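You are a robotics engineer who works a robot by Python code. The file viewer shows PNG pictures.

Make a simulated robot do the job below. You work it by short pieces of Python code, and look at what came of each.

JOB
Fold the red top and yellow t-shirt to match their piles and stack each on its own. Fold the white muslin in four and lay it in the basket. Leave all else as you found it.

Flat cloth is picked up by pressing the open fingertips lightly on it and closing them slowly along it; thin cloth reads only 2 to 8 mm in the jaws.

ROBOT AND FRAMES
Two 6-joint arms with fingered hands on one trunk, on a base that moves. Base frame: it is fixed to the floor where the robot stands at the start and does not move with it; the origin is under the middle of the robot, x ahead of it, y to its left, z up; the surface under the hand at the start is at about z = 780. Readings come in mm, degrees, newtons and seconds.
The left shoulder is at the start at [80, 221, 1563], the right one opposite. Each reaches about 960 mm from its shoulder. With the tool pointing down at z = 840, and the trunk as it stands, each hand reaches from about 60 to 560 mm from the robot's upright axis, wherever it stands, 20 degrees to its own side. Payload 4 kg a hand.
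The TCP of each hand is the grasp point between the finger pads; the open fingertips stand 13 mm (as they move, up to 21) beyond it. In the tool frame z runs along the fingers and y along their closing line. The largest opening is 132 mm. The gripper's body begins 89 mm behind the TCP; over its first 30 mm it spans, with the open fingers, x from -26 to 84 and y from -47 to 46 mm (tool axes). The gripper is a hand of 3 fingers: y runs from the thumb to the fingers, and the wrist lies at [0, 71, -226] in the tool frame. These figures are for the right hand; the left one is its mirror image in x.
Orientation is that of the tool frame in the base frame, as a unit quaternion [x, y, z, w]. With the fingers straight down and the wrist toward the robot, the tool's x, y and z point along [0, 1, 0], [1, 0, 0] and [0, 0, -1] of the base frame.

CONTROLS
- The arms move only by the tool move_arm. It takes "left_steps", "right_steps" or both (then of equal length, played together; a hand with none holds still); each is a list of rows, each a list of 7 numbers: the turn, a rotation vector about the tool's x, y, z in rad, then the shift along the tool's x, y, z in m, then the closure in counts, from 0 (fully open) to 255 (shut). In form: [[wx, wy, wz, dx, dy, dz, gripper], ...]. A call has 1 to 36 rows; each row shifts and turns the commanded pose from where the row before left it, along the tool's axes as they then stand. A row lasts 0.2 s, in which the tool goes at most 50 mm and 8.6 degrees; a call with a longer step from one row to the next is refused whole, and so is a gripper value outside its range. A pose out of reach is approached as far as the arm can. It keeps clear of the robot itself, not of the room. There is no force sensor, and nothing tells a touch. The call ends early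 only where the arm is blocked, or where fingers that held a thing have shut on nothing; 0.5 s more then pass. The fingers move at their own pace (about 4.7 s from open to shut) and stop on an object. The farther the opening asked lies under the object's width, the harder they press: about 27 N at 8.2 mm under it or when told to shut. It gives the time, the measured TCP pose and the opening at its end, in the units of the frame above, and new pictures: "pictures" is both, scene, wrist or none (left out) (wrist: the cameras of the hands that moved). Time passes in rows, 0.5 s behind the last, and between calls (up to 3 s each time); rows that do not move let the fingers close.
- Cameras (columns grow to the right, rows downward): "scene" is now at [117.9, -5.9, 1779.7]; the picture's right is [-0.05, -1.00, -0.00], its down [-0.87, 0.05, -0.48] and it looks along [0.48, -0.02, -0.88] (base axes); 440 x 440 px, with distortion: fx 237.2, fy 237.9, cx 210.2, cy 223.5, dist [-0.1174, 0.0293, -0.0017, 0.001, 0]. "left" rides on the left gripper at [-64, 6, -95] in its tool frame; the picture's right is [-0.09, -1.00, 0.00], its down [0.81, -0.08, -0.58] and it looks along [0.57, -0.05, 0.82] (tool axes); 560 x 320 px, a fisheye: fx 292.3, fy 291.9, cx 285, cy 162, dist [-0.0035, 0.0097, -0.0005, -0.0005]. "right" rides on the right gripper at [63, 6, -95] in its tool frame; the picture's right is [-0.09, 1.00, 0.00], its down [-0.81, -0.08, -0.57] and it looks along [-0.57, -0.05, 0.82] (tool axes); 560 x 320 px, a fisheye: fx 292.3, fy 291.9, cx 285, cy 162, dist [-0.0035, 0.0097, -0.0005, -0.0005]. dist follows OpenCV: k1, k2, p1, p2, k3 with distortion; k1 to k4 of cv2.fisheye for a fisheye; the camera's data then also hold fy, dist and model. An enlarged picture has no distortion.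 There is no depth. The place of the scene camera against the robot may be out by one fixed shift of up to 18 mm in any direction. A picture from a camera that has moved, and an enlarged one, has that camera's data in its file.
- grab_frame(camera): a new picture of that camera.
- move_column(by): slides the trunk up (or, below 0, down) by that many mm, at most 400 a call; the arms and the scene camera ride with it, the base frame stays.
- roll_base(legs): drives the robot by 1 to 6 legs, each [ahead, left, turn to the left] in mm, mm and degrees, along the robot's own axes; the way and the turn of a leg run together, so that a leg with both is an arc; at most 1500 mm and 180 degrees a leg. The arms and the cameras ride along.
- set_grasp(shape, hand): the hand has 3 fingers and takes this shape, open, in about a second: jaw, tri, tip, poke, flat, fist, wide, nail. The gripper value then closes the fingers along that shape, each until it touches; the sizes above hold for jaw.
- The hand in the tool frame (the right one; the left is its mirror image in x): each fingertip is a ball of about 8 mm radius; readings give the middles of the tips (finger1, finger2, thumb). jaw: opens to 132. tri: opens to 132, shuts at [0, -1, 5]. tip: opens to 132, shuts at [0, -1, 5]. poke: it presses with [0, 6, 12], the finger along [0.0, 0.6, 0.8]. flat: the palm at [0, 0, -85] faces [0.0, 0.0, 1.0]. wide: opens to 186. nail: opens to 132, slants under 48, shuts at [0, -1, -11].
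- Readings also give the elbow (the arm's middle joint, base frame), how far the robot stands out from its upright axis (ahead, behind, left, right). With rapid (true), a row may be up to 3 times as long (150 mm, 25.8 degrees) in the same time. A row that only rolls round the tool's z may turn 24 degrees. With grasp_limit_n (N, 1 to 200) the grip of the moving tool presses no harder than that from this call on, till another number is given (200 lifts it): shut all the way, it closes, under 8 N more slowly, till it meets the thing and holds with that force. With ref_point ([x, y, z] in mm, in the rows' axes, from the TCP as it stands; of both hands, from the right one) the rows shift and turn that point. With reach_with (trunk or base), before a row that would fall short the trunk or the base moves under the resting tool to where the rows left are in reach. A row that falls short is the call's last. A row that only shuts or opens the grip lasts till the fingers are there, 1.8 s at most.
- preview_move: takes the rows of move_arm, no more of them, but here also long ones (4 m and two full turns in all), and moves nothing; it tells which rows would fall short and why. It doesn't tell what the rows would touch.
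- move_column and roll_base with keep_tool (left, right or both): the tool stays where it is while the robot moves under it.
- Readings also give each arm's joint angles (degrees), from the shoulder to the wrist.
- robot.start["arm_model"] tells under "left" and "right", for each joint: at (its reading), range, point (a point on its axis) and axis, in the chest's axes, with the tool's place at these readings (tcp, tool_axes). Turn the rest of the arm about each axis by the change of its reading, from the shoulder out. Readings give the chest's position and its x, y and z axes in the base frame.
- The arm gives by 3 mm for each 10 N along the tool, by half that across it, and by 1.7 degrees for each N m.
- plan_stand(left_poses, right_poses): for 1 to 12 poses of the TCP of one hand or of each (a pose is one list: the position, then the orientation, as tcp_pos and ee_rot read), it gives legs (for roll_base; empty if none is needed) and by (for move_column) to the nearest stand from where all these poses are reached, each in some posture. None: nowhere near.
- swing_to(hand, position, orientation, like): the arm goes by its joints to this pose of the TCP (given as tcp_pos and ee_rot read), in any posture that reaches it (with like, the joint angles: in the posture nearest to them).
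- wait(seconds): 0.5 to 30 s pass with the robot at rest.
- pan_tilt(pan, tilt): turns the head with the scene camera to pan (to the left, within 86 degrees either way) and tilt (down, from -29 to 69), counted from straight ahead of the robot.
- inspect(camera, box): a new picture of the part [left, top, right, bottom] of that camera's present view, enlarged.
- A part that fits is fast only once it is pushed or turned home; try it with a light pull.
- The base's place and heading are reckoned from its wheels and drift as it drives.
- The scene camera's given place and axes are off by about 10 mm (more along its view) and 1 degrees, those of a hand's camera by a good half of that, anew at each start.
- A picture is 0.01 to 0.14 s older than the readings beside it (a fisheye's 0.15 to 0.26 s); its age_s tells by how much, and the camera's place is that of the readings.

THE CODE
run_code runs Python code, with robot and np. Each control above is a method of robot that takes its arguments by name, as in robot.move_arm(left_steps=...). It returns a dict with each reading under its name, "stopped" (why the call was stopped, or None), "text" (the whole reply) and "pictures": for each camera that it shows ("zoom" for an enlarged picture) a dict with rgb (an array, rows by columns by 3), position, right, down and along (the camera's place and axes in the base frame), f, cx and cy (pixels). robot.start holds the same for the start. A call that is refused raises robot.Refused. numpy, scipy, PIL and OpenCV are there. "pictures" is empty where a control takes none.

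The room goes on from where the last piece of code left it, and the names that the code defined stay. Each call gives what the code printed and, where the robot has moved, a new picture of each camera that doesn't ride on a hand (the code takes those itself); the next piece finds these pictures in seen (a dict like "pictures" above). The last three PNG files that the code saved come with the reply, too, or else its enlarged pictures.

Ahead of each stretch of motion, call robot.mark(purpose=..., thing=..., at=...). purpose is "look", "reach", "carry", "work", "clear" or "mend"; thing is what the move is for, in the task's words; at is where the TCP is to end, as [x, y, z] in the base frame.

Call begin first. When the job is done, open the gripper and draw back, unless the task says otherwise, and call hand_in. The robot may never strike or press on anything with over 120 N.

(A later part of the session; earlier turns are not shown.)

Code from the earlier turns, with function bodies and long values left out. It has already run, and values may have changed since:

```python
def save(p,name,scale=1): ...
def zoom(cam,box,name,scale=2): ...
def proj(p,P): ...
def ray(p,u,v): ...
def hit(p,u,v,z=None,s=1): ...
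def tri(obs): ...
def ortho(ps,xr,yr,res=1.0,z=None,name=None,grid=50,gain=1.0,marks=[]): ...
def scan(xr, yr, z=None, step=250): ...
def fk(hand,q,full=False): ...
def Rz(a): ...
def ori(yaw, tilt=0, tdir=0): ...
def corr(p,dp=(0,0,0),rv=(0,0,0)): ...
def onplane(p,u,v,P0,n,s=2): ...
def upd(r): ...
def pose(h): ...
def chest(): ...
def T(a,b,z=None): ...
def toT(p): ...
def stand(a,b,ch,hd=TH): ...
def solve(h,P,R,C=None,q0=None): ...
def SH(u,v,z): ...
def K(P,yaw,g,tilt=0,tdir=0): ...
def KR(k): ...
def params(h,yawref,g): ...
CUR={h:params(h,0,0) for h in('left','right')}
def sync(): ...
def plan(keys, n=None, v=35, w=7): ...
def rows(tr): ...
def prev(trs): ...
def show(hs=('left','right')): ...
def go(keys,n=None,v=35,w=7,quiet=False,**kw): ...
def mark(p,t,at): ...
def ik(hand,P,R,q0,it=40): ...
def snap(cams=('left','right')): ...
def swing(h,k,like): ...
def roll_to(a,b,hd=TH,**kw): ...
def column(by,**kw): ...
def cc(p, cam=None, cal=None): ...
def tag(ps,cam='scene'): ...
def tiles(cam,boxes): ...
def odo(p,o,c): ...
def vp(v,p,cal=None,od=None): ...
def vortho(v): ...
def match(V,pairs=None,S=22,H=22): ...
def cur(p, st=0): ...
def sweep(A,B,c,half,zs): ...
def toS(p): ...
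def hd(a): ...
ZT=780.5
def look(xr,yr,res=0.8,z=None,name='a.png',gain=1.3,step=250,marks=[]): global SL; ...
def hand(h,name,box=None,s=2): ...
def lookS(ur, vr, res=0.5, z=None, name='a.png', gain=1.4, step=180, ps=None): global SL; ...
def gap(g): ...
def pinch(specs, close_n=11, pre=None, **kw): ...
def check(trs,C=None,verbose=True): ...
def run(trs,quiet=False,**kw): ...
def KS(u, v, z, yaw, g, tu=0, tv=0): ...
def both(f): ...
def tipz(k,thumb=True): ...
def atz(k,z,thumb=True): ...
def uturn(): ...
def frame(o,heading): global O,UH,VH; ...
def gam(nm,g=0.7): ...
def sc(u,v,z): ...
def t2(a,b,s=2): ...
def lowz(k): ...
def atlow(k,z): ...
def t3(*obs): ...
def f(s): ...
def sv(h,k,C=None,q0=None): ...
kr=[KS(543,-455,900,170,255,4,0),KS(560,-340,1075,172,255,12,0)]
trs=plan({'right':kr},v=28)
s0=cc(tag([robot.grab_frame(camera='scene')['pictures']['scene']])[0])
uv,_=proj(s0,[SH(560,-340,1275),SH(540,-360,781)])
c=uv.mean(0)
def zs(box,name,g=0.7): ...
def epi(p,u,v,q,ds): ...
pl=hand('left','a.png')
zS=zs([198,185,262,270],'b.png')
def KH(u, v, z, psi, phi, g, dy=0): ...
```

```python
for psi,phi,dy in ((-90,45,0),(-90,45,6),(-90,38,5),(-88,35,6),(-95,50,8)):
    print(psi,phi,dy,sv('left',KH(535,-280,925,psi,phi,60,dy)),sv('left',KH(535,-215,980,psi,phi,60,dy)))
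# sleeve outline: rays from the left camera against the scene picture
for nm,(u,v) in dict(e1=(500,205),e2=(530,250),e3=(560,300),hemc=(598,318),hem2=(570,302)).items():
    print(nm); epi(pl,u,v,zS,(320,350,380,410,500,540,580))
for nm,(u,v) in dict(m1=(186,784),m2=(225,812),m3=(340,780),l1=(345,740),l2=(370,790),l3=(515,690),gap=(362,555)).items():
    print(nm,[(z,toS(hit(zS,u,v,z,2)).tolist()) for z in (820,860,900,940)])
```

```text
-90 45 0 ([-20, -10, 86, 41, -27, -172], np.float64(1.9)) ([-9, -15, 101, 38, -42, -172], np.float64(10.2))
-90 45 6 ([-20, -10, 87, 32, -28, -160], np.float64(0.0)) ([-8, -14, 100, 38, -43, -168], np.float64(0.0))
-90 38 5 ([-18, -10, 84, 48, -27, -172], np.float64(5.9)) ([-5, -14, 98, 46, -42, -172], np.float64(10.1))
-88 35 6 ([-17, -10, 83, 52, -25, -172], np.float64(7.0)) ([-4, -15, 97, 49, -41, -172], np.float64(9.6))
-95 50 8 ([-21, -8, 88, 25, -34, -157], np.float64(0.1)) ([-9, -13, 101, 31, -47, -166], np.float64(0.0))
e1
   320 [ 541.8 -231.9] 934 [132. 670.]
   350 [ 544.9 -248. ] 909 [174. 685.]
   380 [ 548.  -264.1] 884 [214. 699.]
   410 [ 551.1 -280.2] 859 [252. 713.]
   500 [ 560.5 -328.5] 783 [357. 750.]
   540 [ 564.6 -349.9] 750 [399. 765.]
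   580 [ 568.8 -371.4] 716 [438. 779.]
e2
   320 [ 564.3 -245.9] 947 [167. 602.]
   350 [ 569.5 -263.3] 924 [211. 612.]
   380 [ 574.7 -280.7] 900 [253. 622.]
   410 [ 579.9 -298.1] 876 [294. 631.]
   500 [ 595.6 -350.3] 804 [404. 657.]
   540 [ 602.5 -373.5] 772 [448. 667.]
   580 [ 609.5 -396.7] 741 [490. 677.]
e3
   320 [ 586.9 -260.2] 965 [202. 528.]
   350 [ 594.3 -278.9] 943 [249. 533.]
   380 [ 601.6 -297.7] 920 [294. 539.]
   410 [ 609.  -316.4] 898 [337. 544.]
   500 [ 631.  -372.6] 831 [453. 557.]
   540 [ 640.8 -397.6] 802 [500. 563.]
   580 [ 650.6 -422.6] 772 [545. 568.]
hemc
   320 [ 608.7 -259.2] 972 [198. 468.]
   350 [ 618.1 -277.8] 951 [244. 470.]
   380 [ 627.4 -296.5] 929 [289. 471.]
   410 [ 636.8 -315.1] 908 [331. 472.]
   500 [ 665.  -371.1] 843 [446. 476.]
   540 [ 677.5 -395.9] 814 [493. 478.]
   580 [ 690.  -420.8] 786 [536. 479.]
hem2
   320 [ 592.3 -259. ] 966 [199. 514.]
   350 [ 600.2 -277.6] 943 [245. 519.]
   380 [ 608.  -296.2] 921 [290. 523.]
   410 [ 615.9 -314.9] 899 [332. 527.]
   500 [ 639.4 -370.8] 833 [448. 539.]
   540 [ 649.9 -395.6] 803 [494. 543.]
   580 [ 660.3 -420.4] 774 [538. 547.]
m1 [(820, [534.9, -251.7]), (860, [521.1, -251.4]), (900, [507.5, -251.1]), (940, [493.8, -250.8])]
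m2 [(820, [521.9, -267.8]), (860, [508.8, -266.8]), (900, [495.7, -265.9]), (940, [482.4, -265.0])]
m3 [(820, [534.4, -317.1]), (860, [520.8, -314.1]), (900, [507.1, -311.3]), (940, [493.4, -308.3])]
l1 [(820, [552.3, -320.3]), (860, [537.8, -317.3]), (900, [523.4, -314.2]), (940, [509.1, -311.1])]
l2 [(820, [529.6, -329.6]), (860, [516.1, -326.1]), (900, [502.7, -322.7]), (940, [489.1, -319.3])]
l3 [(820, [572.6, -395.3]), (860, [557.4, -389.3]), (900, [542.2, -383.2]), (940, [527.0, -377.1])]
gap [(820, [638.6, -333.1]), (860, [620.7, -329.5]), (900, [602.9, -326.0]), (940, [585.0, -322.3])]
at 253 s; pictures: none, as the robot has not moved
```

```python
kp=KH(533,-218,988,-90,48,48,9)
trs=plan({'left':[KS(535,-150,1060,-168,110,3,-25),kp]},v=25); print(check(trs))
mark('reach','yellow t-shirt',SH(533,-282,925))
run(trs)
robot.wait(seconds=0.5)
pl2=hand('left','a.png'); gam('a.png')
zS2=zs([198,185,262,270],'b.png')
```

```text
left 7 rows; min [ -19.  -16.  103.  -16.  -80. -158.] max [  -9.  -10.  130.   27.  -45. -146.] maxstep 8.0 bad []
True
left pos [500.5, -285.4, 988.2] cmd [ 500.5 -284.8  988.  -178.4   -5.4  -41.7   48. ] w 108.5 tips [[-12.1, 62.4, 6.1], [12.2, 60.4, 5.9], [0.0, -62.8, 4.3]] q [-10.6, -15.3, 0.0, 104.3, 27.1, -44.7, -157.5]
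base [74.2, -262.1, -7.2] chest [78.9, -261.6, 1579.7] t 255.0
at 256 s; pictures: scene, a.png, b.png
```

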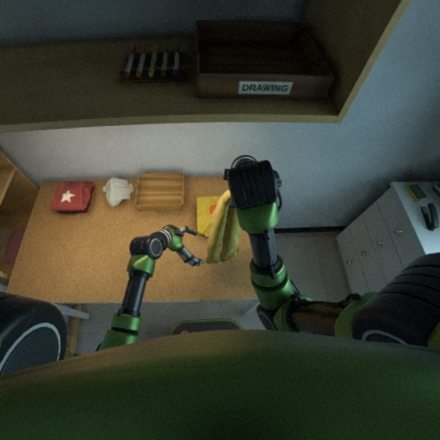

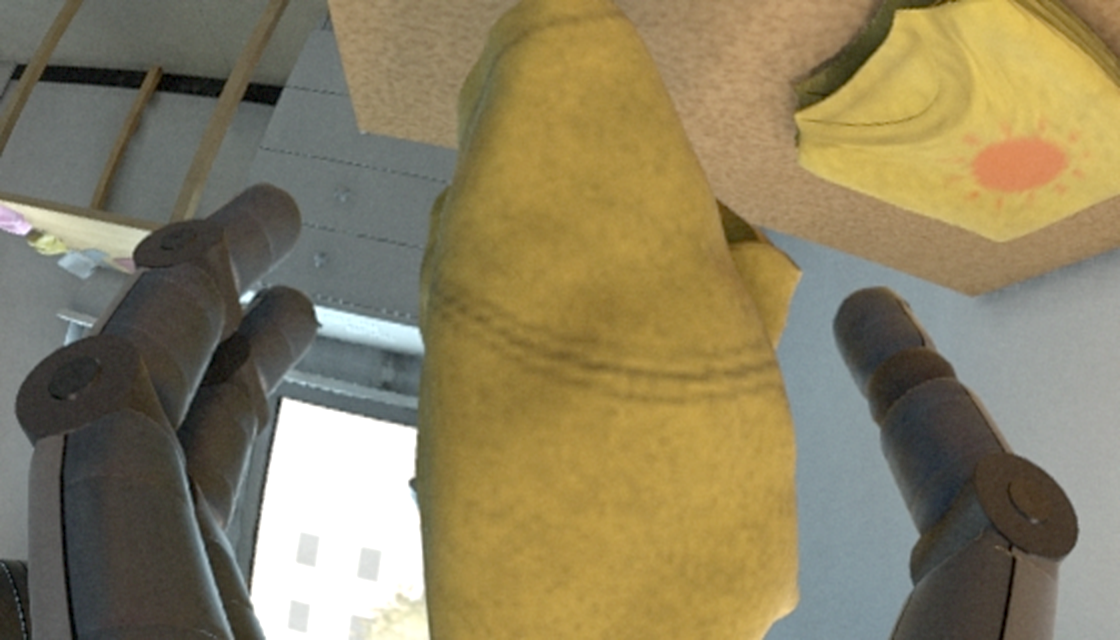

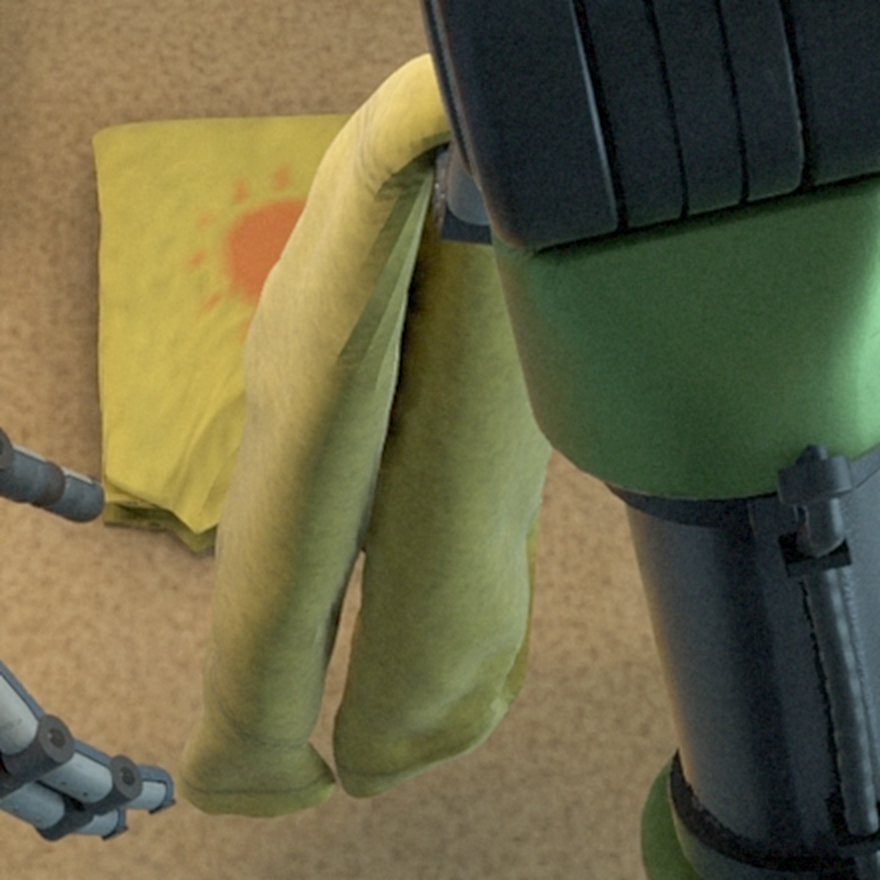

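```python
print('collar',t2((pl,646,505),(pl2,796,605)))
print('armtop',t2((pl,588,336),(pl2,777,374)))
print('hemcorner',t2((pl,598,318),(pl2,802,272)))
print('cam',toS(pl2['position']),pl2['position'][2])
for nm,(u,v) in dict(armmid=(600,370),armnear=(440,305),top1=(718,200),top2=(660,80),hem=(570,18)).items():
    print(nm); d=ray(pl2,u/2,v/2)
    for t in (130,150,170,190,210,230):
        X=pl2['position']+t*d; print('  ',t,toS(X),round(X[2]),np.round(proj(pl,X)[0]*2),np.round(proj(zS2,X)[0]*2))
```

```text
collar (array([ 649.1, -302.7]), np.float64(1058.4), 1.0)
armtop (array([ 604.8, -267.4]), np.float64(980.1), 0.9)
hemcorner (array([ 625.3, -291.8]), np.float64(934.4), 0.2)
cam [ 514.  -114.1] 1015.7315995513217
armmid
   130 [ 542.4 -239.2] 994 [488. 287.] [149. 607.]
   150 [ 546.8 -258.4] 991 [486. 313.] [202. 598.]
   170 [ 551.1 -277.7] 988 [485. 335.] [254. 589.]
   190 [ 555.5 -296.9] 984 [484. 356.] [305. 580.]
   210 [ 559.9 -316.1] 981 [483. 374.] [356. 571.]
   230 [ 564.2 -335.4] 978 [482. 391.] [406. 562.]
armnear
   130 [ 504.8 -240.6] 987 [413. 260.] [156. 712.]
   150 [ 503.4 -260.1] 983 [405. 282.] [210. 718.]
   170 [ 502.  -279.5] 978 [397. 303.] [264. 724.]
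   190 [ 500.6 -299. ] 974 [391. 321.] [318. 730.]
   210 [ 499.2 -318.5] 970 [385. 338.] [371. 737.]
   230 [ 497.8 -337.9] 965 [380. 353.] [423. 743.]
top1
   130 [ 558.4 -220.6] 956 [535. 220.] [101. 609.]
   150 [ 565.2 -236.9] 946 [537. 237.] [144. 601.]
   170 [ 572.1 -253.3] 937 [539. 253.] [186. 593.]
   190 [ 578.9 -269.7] 928 [541. 267.] [227. 585.]
   210 [ 585.8 -286. ] 919 [543. 279.] [267. 577.]
   230 [ 592.6 -302.4] 910 [545. 291.] [306. 570.]
top2
   130 [ 539.7 -212.6] 935 [507. 176.] [ 82. 676.]
   150 [ 543.7 -227.8] 922 [507. 189.] [123. 677.]
   170 [ 547.6 -242.9] 910 [507. 200.] [162. 678.]
   190 [ 551.6 -258.1] 898 [507. 211.] [200. 679.]
   210 [ 555.6 -273.2] 885 [507. 220.] [237. 680.]
   230 [ 559.5 -288.4] 873 [507. 229.] [273. 681.]
hem
   130 [ 517.7 -209.3] 927 [470. 152.] [ 75. 738.]
   150 [ 518.2 -224. ] 914 [467. 163.] [115. 747.]
   170 [ 518.8 -238.6] 900 [464. 173.] [153. 757.]
   190 [ 519.4 -253.3] 886 [461. 181.] [190. 766.]
   210 [ 519.9 -267.9] 873 [459. 189.] [227. 775.]
   230 [ 520.5 -282.6] 859 [457. 196.] [262. 783.]
at 256 s; pictures: none, as the robot has not moved
```

```python
k1=KH(535,-272,924,-90,48,66,9); k2=k1.copy(); k2[6]=255
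trs=plan({'left':[k1,k2,k2]},n=[4,12,2]); print(check(trs))
mark('reach','yellow t-shirt',k1)
run(trs)
pl3=hand('left','a.png'); gam('a.png')
zS3=zs([198,185,262,270],'b.png')
```

```text
left 18 rows; min [ -21.  -15.   89.   22.  -45. -158.] max [ -11.  -10.  104.   27.  -31. -150.] maxstep 5.0 bad []
True
left pos [495.2, -338.8, 924.6] cmd [ 495.5 -338.6  924.  -178.4   -5.4  -41.7  255. ] w 11.6 tips [[-12.0, 8.1, 3.1], [12.0, 7.5, 2.3], [-0.1, -4.2, -1.2]] q [-20.8, -10.9, 0.0, 89.7, 21.7, -31.2, -149.3]
base [74.2, -262.1, -7.2] chest [79.0, -261.7, 1579.7] t 260.8
at 261 s; pictures: scene, a.png, b.png
```

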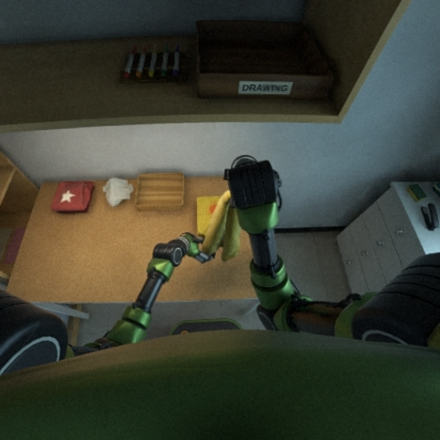

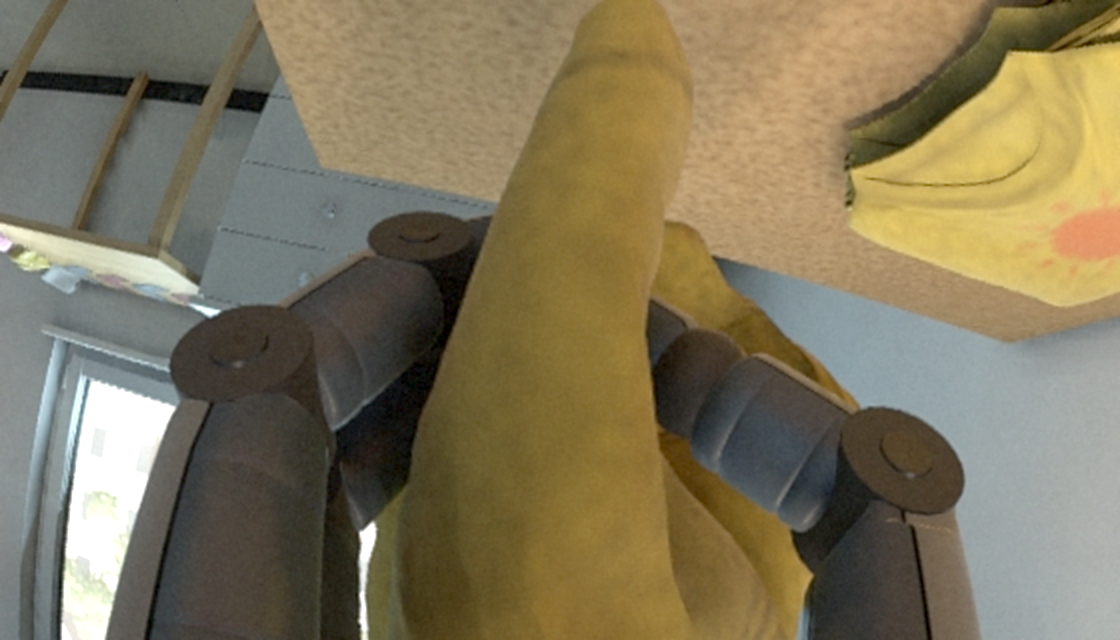

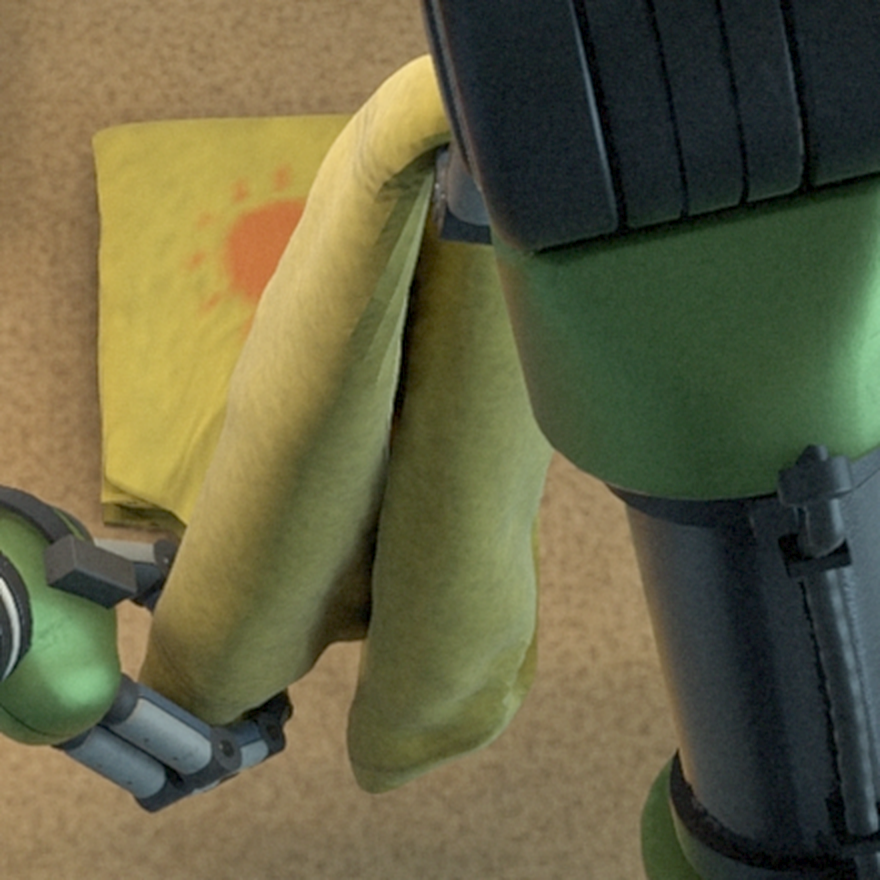

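```python
kl=[KS(520,-165,990,-166,255,5,-25),KS(497,-250+170,1105,-155,255,10,-5)]
kr=[KS(535,-385,1210,165,255,11,0),KS(497,-250-170,1105,155,255,10,5)]
trs=plan({'left':kl,'right':kr},v=22); print(check(trs))
print(np.round(np.linalg.norm(trs['left'][:,:3]-trs['right'][:,:3],axis=1)))
if check(trs,verbose=False):
    mark('work','yellow t-shirt',kl[-1])
    run(trs); robot.wait(seconds=0.5)
    pl=hand('left','a.png'); gam('a.png'); pr=hand('right','b.png'); gam('b.png')
    zS=zs([150,190,270,300],'c.png')
```

```text
left 13 rows; min [ -21.  -23.   89.  -25.  -72. -150.] max [ -14.  -10.  136.   22.  -31. -136.] maxstep 4.0 bad []
right 13 rows; min [ -28.  -24.  136.  -27. -100. -160.] max [ -15.    6.  143.  -25.  -72. -137.] maxstep 3.0 bad []
True
[357. 348. 337. 327. 320. 315. 311. 308. 305. 306. 311. 320. 330. 340.]
left pos [482.9, -143.6, 1106.6] cmd [ 482.6 -143.3 1105.  -162.4    9.3   -6.2  255. ] w 9.1 tips [[-12.0, 8.1, 3.1], [12.0, 7.5, 2.3], [-0.1, -4.2, -1.2]] q [-17.4, -23.2, 0.0, 136.4, -25.0, -72.4, -136.4]
right pos [438.8, -479.9, 1105.7] cmd [ 438.8 -480.5 1105.   147.6   10.6    3.7  255. ] w 10.6 tips [[12.7, 7.8, 2.1], [-11.9, 8.1, 3.2], [-0.4, -7.8, 1.2]] q [-16.2, -24.5, 0.0, 136.9, -25.3, -71.6, -135.6]
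base [74.2, -262.1, -7.2] chest [77.5, -261.8, 1579.7] t 264.2
at 265 s; pictures: scene, a.png, b.png, c.png
```

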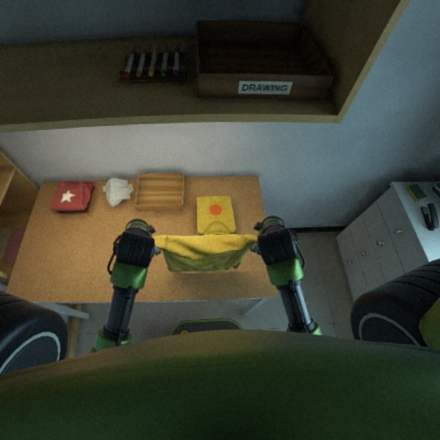

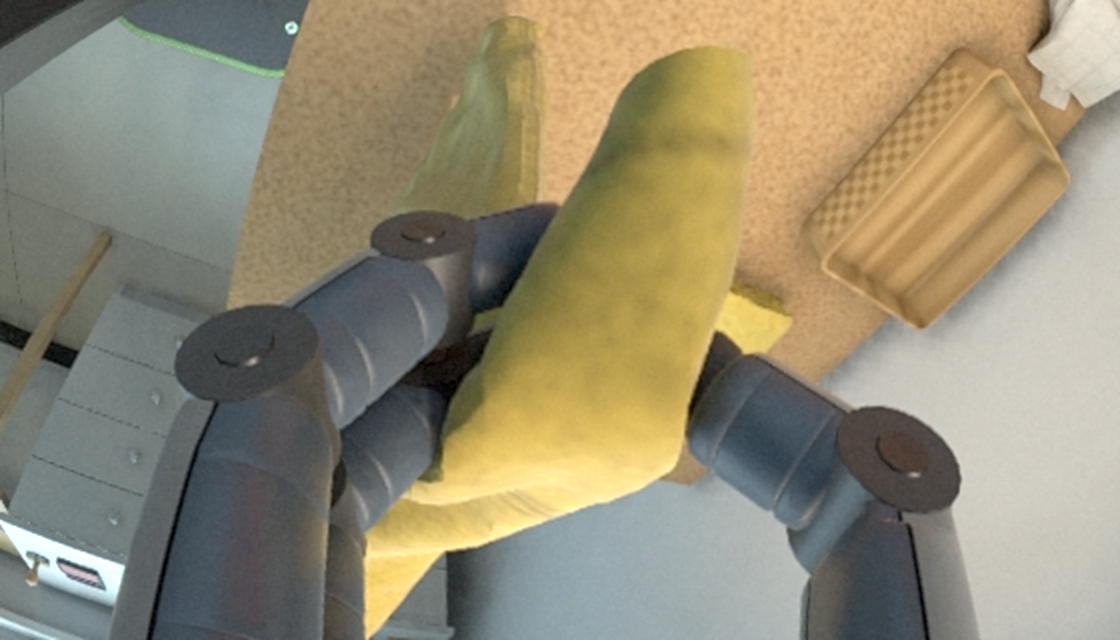

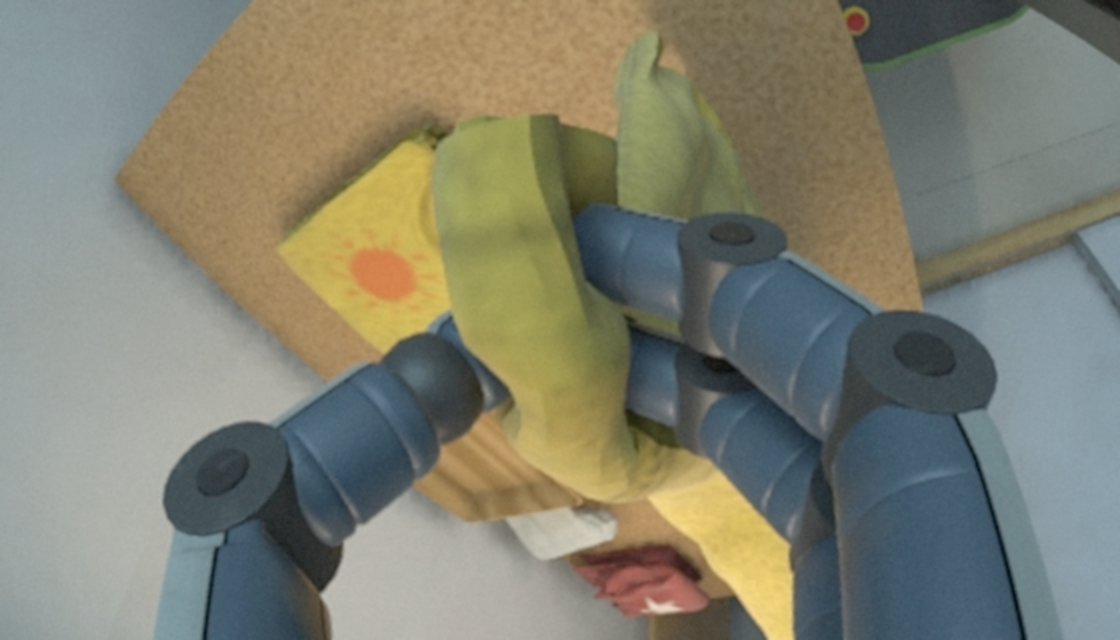

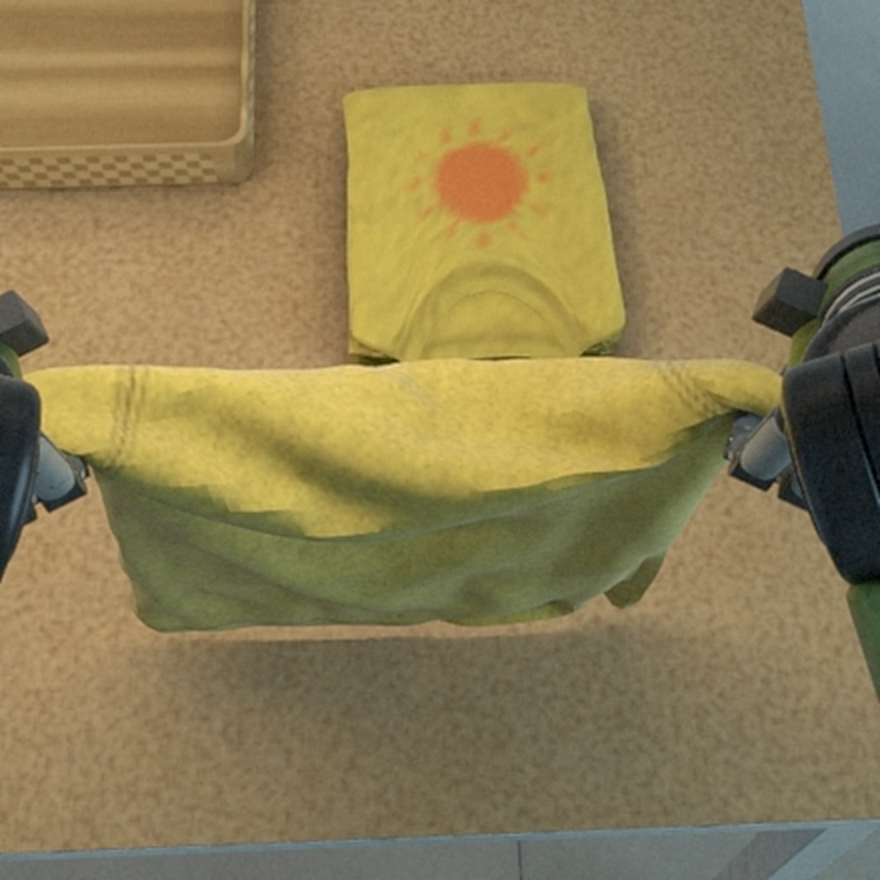

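```python
mark('carry','yellow t-shirt',SH(355,385,945))
roll_to(-35,215); column(-160); show()
robot.wait(seconds=0.5)
pl=hand('left','a.png'); gam('a.png'); pr=hand('right','b.png'); gam('b.png')
zS=zs([140,180,290,320],'c.png')
print([toS(CUR[h]) for h in CUR])
```

```text
roll None [-5.9, 227.5, -7.1] [-35.2 224.8]
column None [-6.0, 224.5, 1420.1]
left pos [400.5, 338.9, 946.0] cmd [ 400.5  338.9  946.  -163.     9.1   -6.3  255. ] w 9.1 tips [[-12.0, 8.1, 3.1], [12.0, 7.5, 2.3], [-0.1, -4.2, -1.2]] q [-17.6, -23.1, 0.0, 136.2, -25.1, -72.4, -136.3]
right pos [353.0, 3.7, 946.8] cmd [353.    3.7 946.8 146.9  10.9   3.8 255. ] w 10.6 tips [[12.7, 7.8, 2.1], [-11.9, 8.1, 3.2], [-0.4, -7.8, 1.2]] q [-16.2, -24.5, 0.0, 137.1, -25.3, -71.7, -135.6]
base [-5.9, 227.5, -7.1] chest [-6.0, 224.5, 1420.1] t 271.7
[array([353.5, 387.7]), array([349.6,  49.1])]
at 272 s; pictures: scene, a.png, b.png, c.png
```

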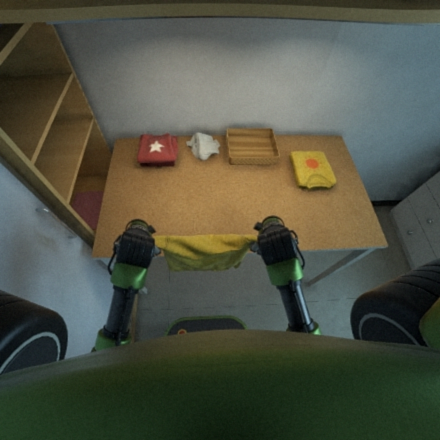

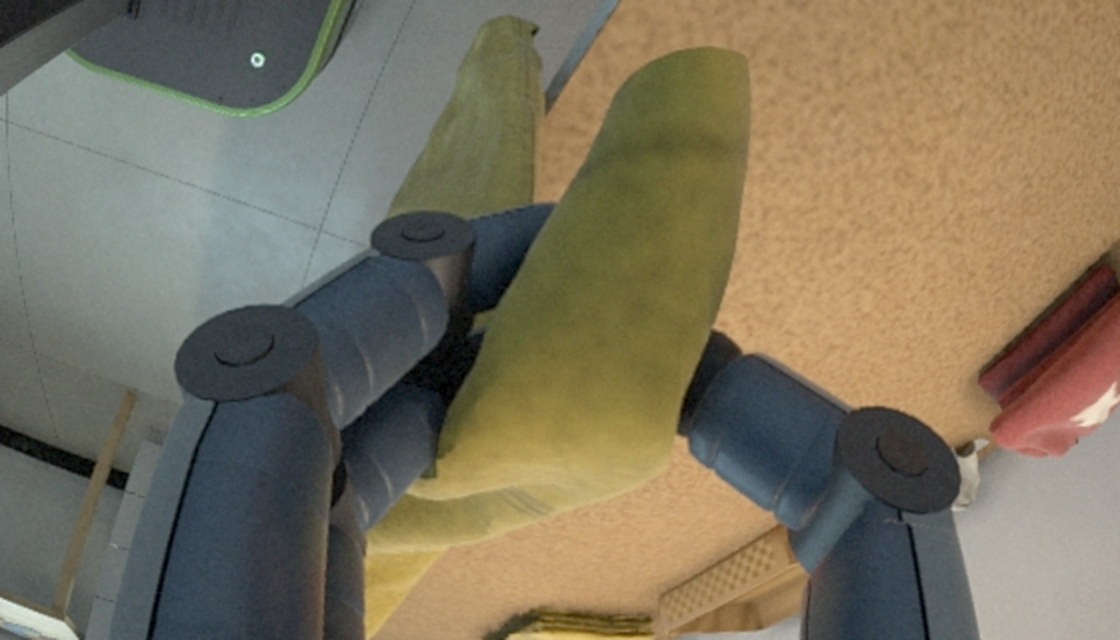

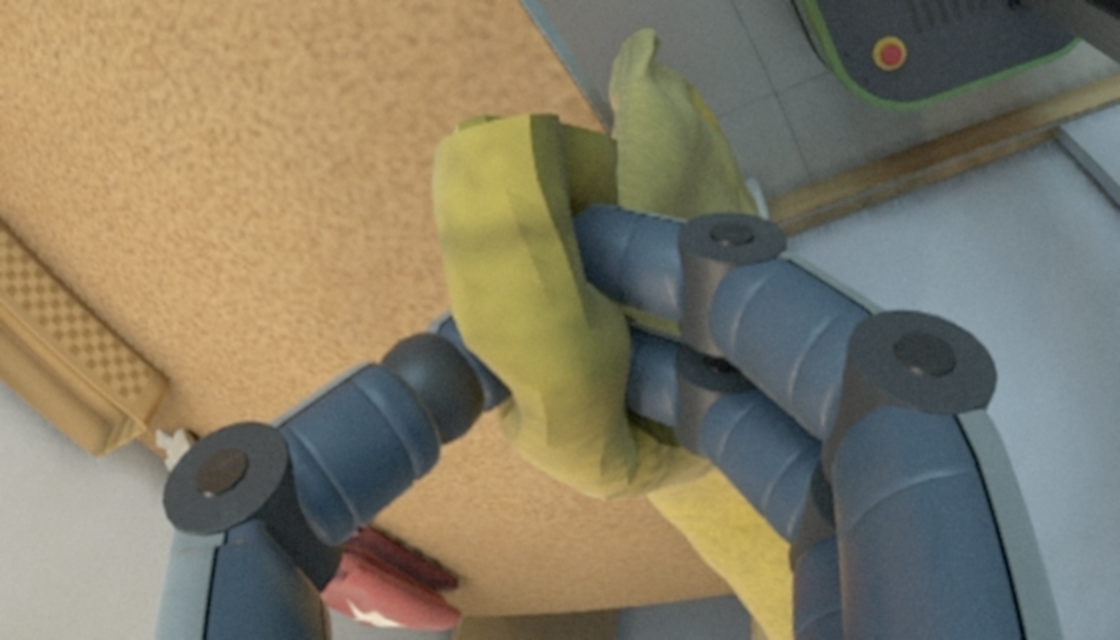

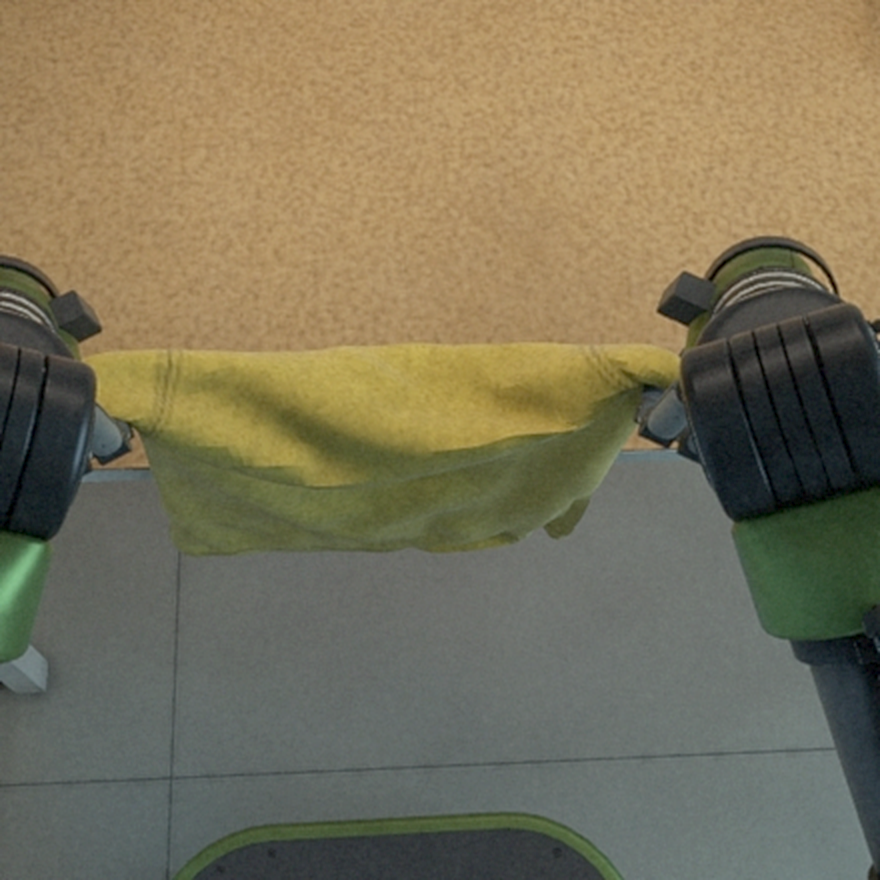

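```python
mark('work','yellow t-shirt',SH(660,395,900))
roll_to(100,222)
bc=(toS(CUR['left'])[1]+toS(CUR['right'])[1])/2; print(bc)
trs=plan(both(lambda s:[KS(660,bc+s*180,900,-s*155,255,18,-s*3)]),v=22); print(check(trs))
run(trs); robot.wait(seconds=0.5)
pl=hand('left','a.png'); gam('a.png'); pr=hand('right','b.png'); gam('b.png')
zS=zs([150,140,280,270],'c.png')
```

```text
roll None [125.6, 200.3, -7.4] [ 98.8 214.8]
213.45000000000002
left 9 rows; min [ -18.  -22.  109.  -27.  -73. -137.] max [ -11.   -4.  135.  -25.  -56. -135.] maxstep 4.0 bad []
right 9 rows; min [ -15.  -24.  109.  -26.  -72. -138.] max [  -9.   -4.  136.  -24.  -55. -136.] maxstep 4.0 bad []
True
left pos [703.9, 304.8, 901.1] cmd [ 705.2  305.2  900.  -162.4   17.5   -5.3  255. ] w 9.1 tips [[-12.0, 8.1, 3.1], [12.0, 7.5, 2.3], [-0.1, -4.2, -1.2]] q [-10.6, -4.5, 0.0, 109.9, -27.2, -55.8, -135.4]
right pos [657.9, -51.6, 900.7] cmd [658.8 -51.8 900.  147.6  18.2   0.7 255. ] w 10.6 tips [[12.7, 7.8, 2.1], [-11.9, 8.1, 3.2], [-0.4, -7.8, 1.2]] q [-9.2, -4.7, 0.0, 110.0, -26.2, -54.9, -136.7]
base [125.5, 200.3, -7.4] chest [133.2, 203.3, 1420.2] t 277.0
at 278 s; pictures: scene, a.png, b.png, c.png
```

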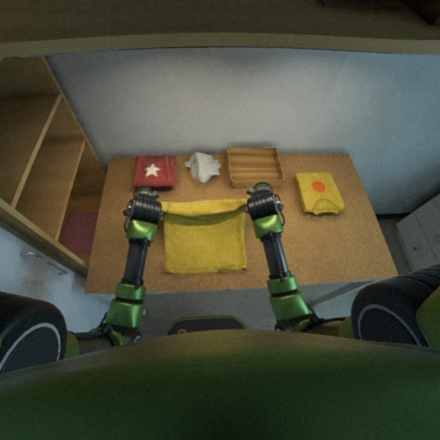

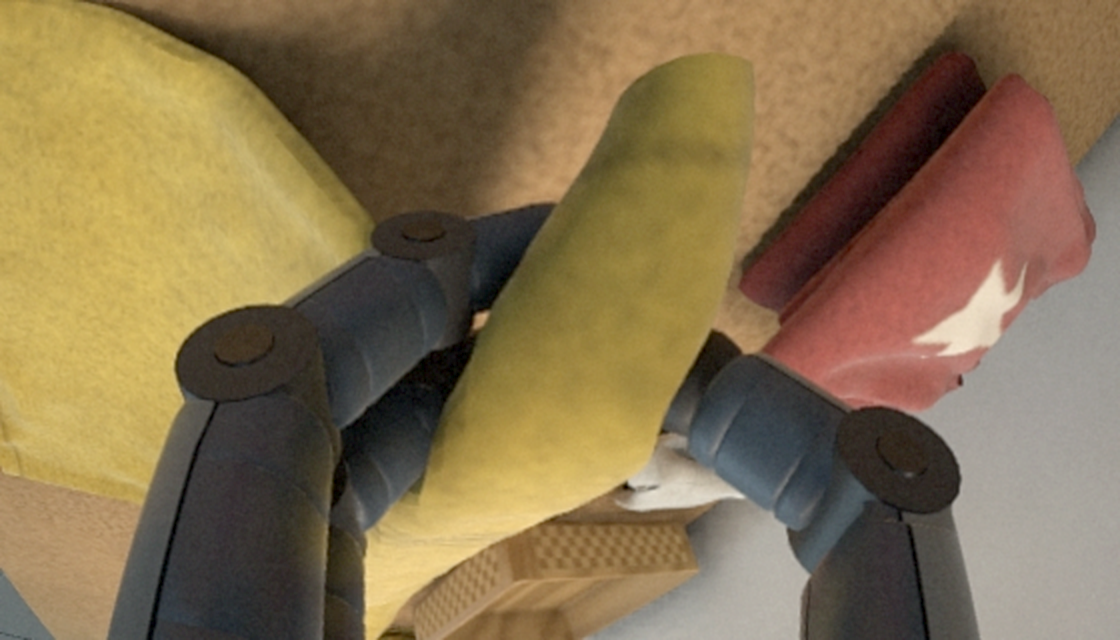

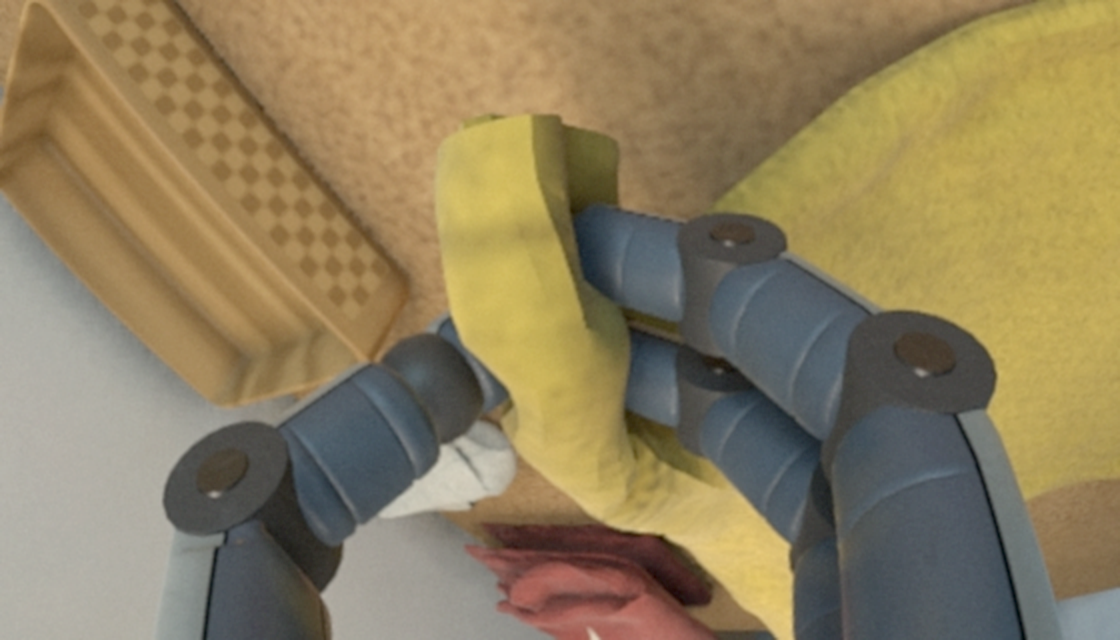

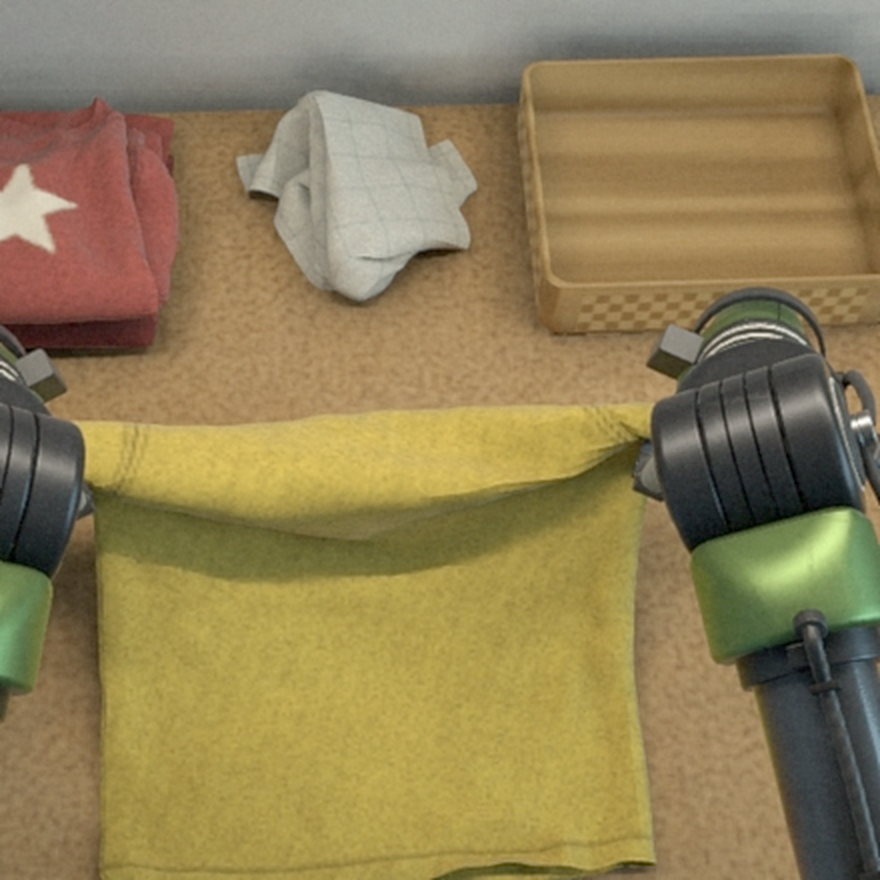

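```python
lookS((340,1050),(-80,560),res=0.7,name='a.png',z=ZT+3)
s0=SL[0]
for nm,(u,v) in dict(far=(370,412),near=(370,540),armLtop=(135,424),armLlow=(115,490),armRtop=(595,407)).items():
    print(nm,[(z,toS(hit(zS,u,v,z,2)).tolist()) for z in (880,900,920,940)])
hand('left','b.png',box=[170,110,400,319]); gam('b.png')
hand('right','c.png',box=[230,110,460,319]); gam('c.png')
```

```text
far [(880, [699.8, 207.2]), (900, [686.7, 207.6]), (920, [673.4, 208.0]), (940, [660.2, 208.4])]
near [(880, [614.3, 210.6]), (900, [603.3, 210.9]), (920, [592.2, 211.2]), (940, [581.3, 211.5])]
armLtop [(880, [697.2, 344.3]), (900, [684.1, 341.0]), (920, [670.9, 337.9]), (940, [657.8, 334.8])]
armLlow [(880, [653.0, 354.3]), (900, [640.9, 350.9]), (920, [629.0, 347.4]), (940, [616.9, 344.0])]
armRtop [(880, [697.9, 74.6]), (900, [684.7, 78.4]), (920, [671.6, 82.3]), (940, [658.4, 86.1])]
at 278 s; pictures: a.png, b.png, c.png
```

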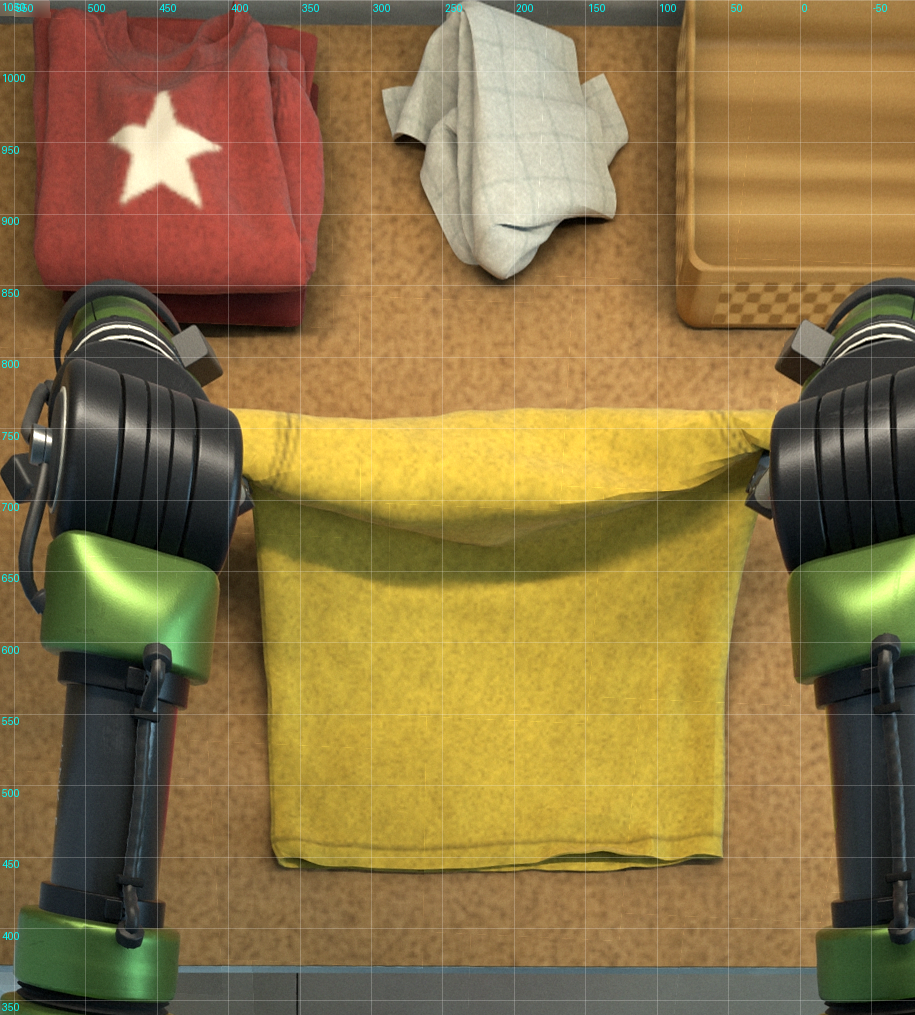

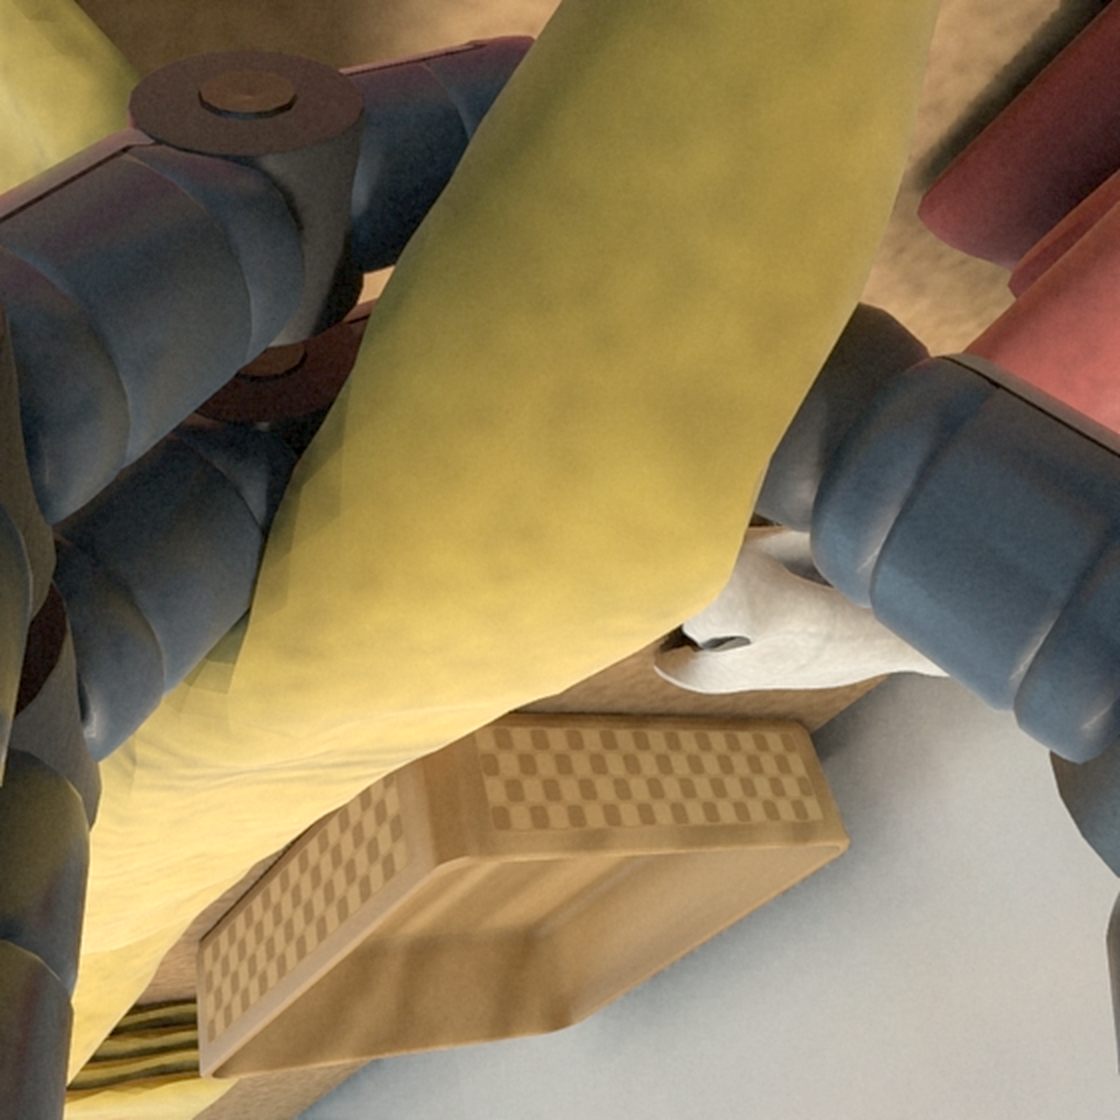

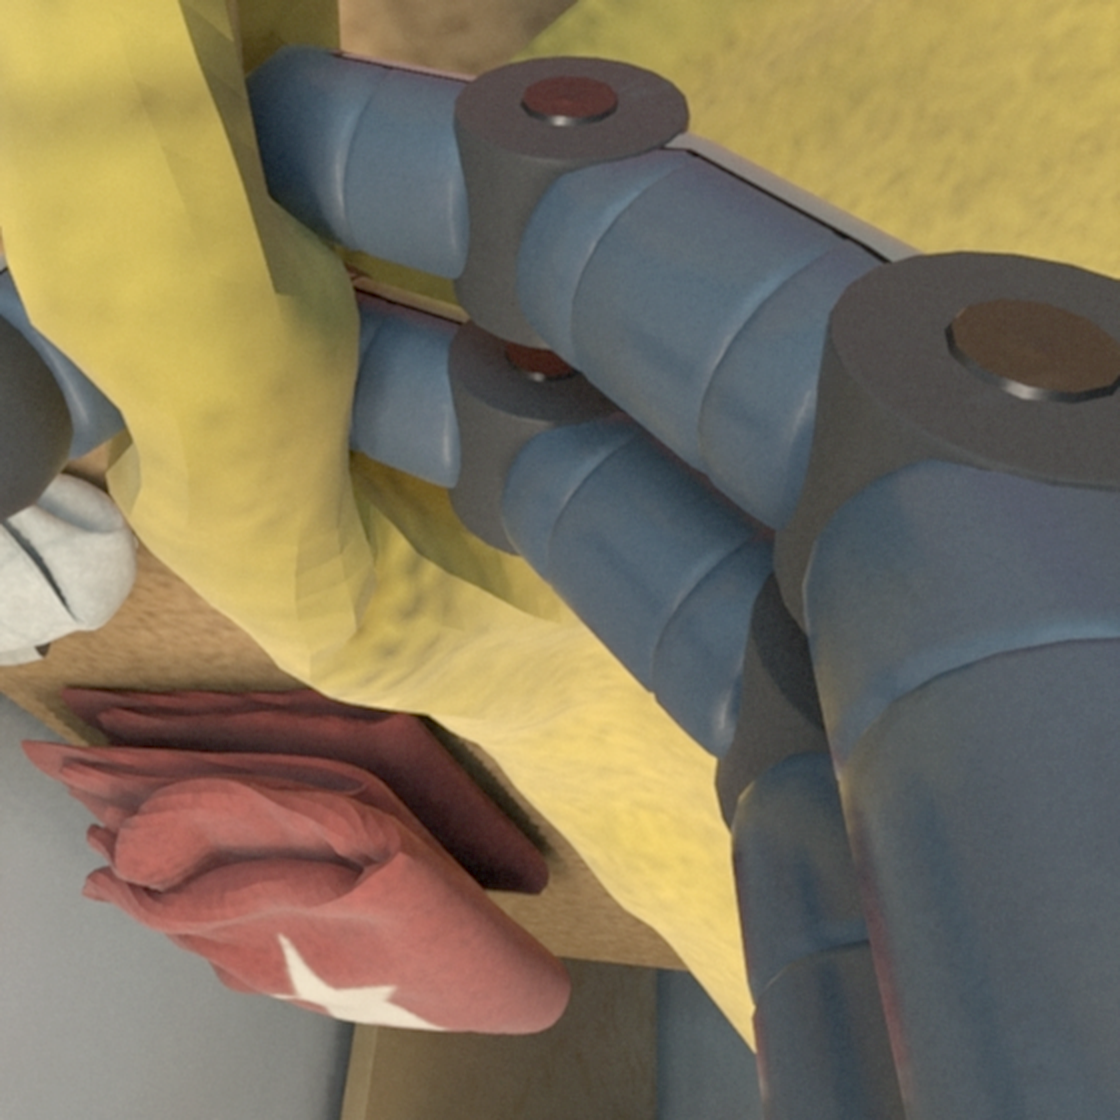

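```python
zr=hand('right','c.png',box=[225,180,305,260]); gam('c.png')
for b in (100,160,213,266):
    for z in (880,850,820):
        print(b,z,[np.round(proj(pr,SH(a,b,z))[0]*2).tolist() for a in (640,670,700,730)],[np.round(proj(pl,SH(a,426-b,z))[0]*2).tolist() for a in (640,670,700,730)])
```

```text
100 880 [[784.0, 415.0], [679.0, 432.0], [589.0, 443.0], [513.0, 452.0]] [[373.0, 415.0], [472.0, 430.0], [559.0, 441.0], [631.0, 449.0]]
100 850 [[785.0, 330.0], [692.0, 350.0], [609.0, 367.0], [538.0, 381.0]] [[370.0, 333.0], [459.0, 352.0], [538.0, 368.0], [607.0, 382.0]]
100 820 [[783.0, 263.0], [700.0, 284.0], [625.0, 304.0], [559.0, 322.0]] [[369.0, 268.0], [449.0, 289.0], [522.0, 307.0], [586.0, 324.0]]
160 880 [[830.0, 514.0], [746.0, 522.0], [670.0, 527.0], [601.0, 530.0]] [[325.0, 512.0], [405.0, 519.0], [479.0, 524.0], [545.0, 527.0]]
160 850 [[829.0, 439.0], [753.0, 450.0], [681.0, 459.0], [617.0, 466.0]] [[323.0, 439.0], [398.0, 450.0], [467.0, 459.0], [530.0, 465.0]]
160 820 [[827.0, 374.0], [756.0, 388.0], [690.0, 399.0], [630.0, 409.0]] [[324.0, 377.0], [393.0, 389.0], [457.0, 400.0], [516.0, 410.0]]
213 880 [[853.0, 567.0], [783.0, 573.0], [718.0, 576.0], [657.0, 577.0]] [[300.0, 565.0], [368.0, 570.0], [432.0, 573.0], [490.0, 574.0]]
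213 850 [[853.0, 502.0], [788.0, 510.0], [725.0, 516.0], [668.0, 520.0]] [[299.0, 502.0], [363.0, 509.0], [423.0, 515.0], [479.0, 518.0]]
213 820 [[851.0, 444.0], [790.0, 453.0], [732.0, 461.0], [677.0, 468.0]] [[299.0, 445.0], [359.0, 454.0], [416.0, 461.0], [470.0, 467.0]]
266 880 [[868.0, 603.0], [808.0, 608.0], [752.0, 610.0], [698.0, 610.0]] [[283.0, 602.0], [341.0, 606.0], [397.0, 607.0], [449.0, 607.0]]
266 850 [[869.0, 547.0], [812.0, 553.0], [758.0, 557.0], [706.0, 560.0]] [[282.0, 547.0], [337.0, 552.0], [391.0, 556.0], [441.0, 558.0]]
266 820 [[868.0, 495.0], [814.0, 502.0], [762.0, 508.0], [713.0, 512.0]] [[282.0, 496.0], [335.0, 502.0], [386.0, 507.0], [434.0, 512.0]]
at 278 s; pictures: c.png
```

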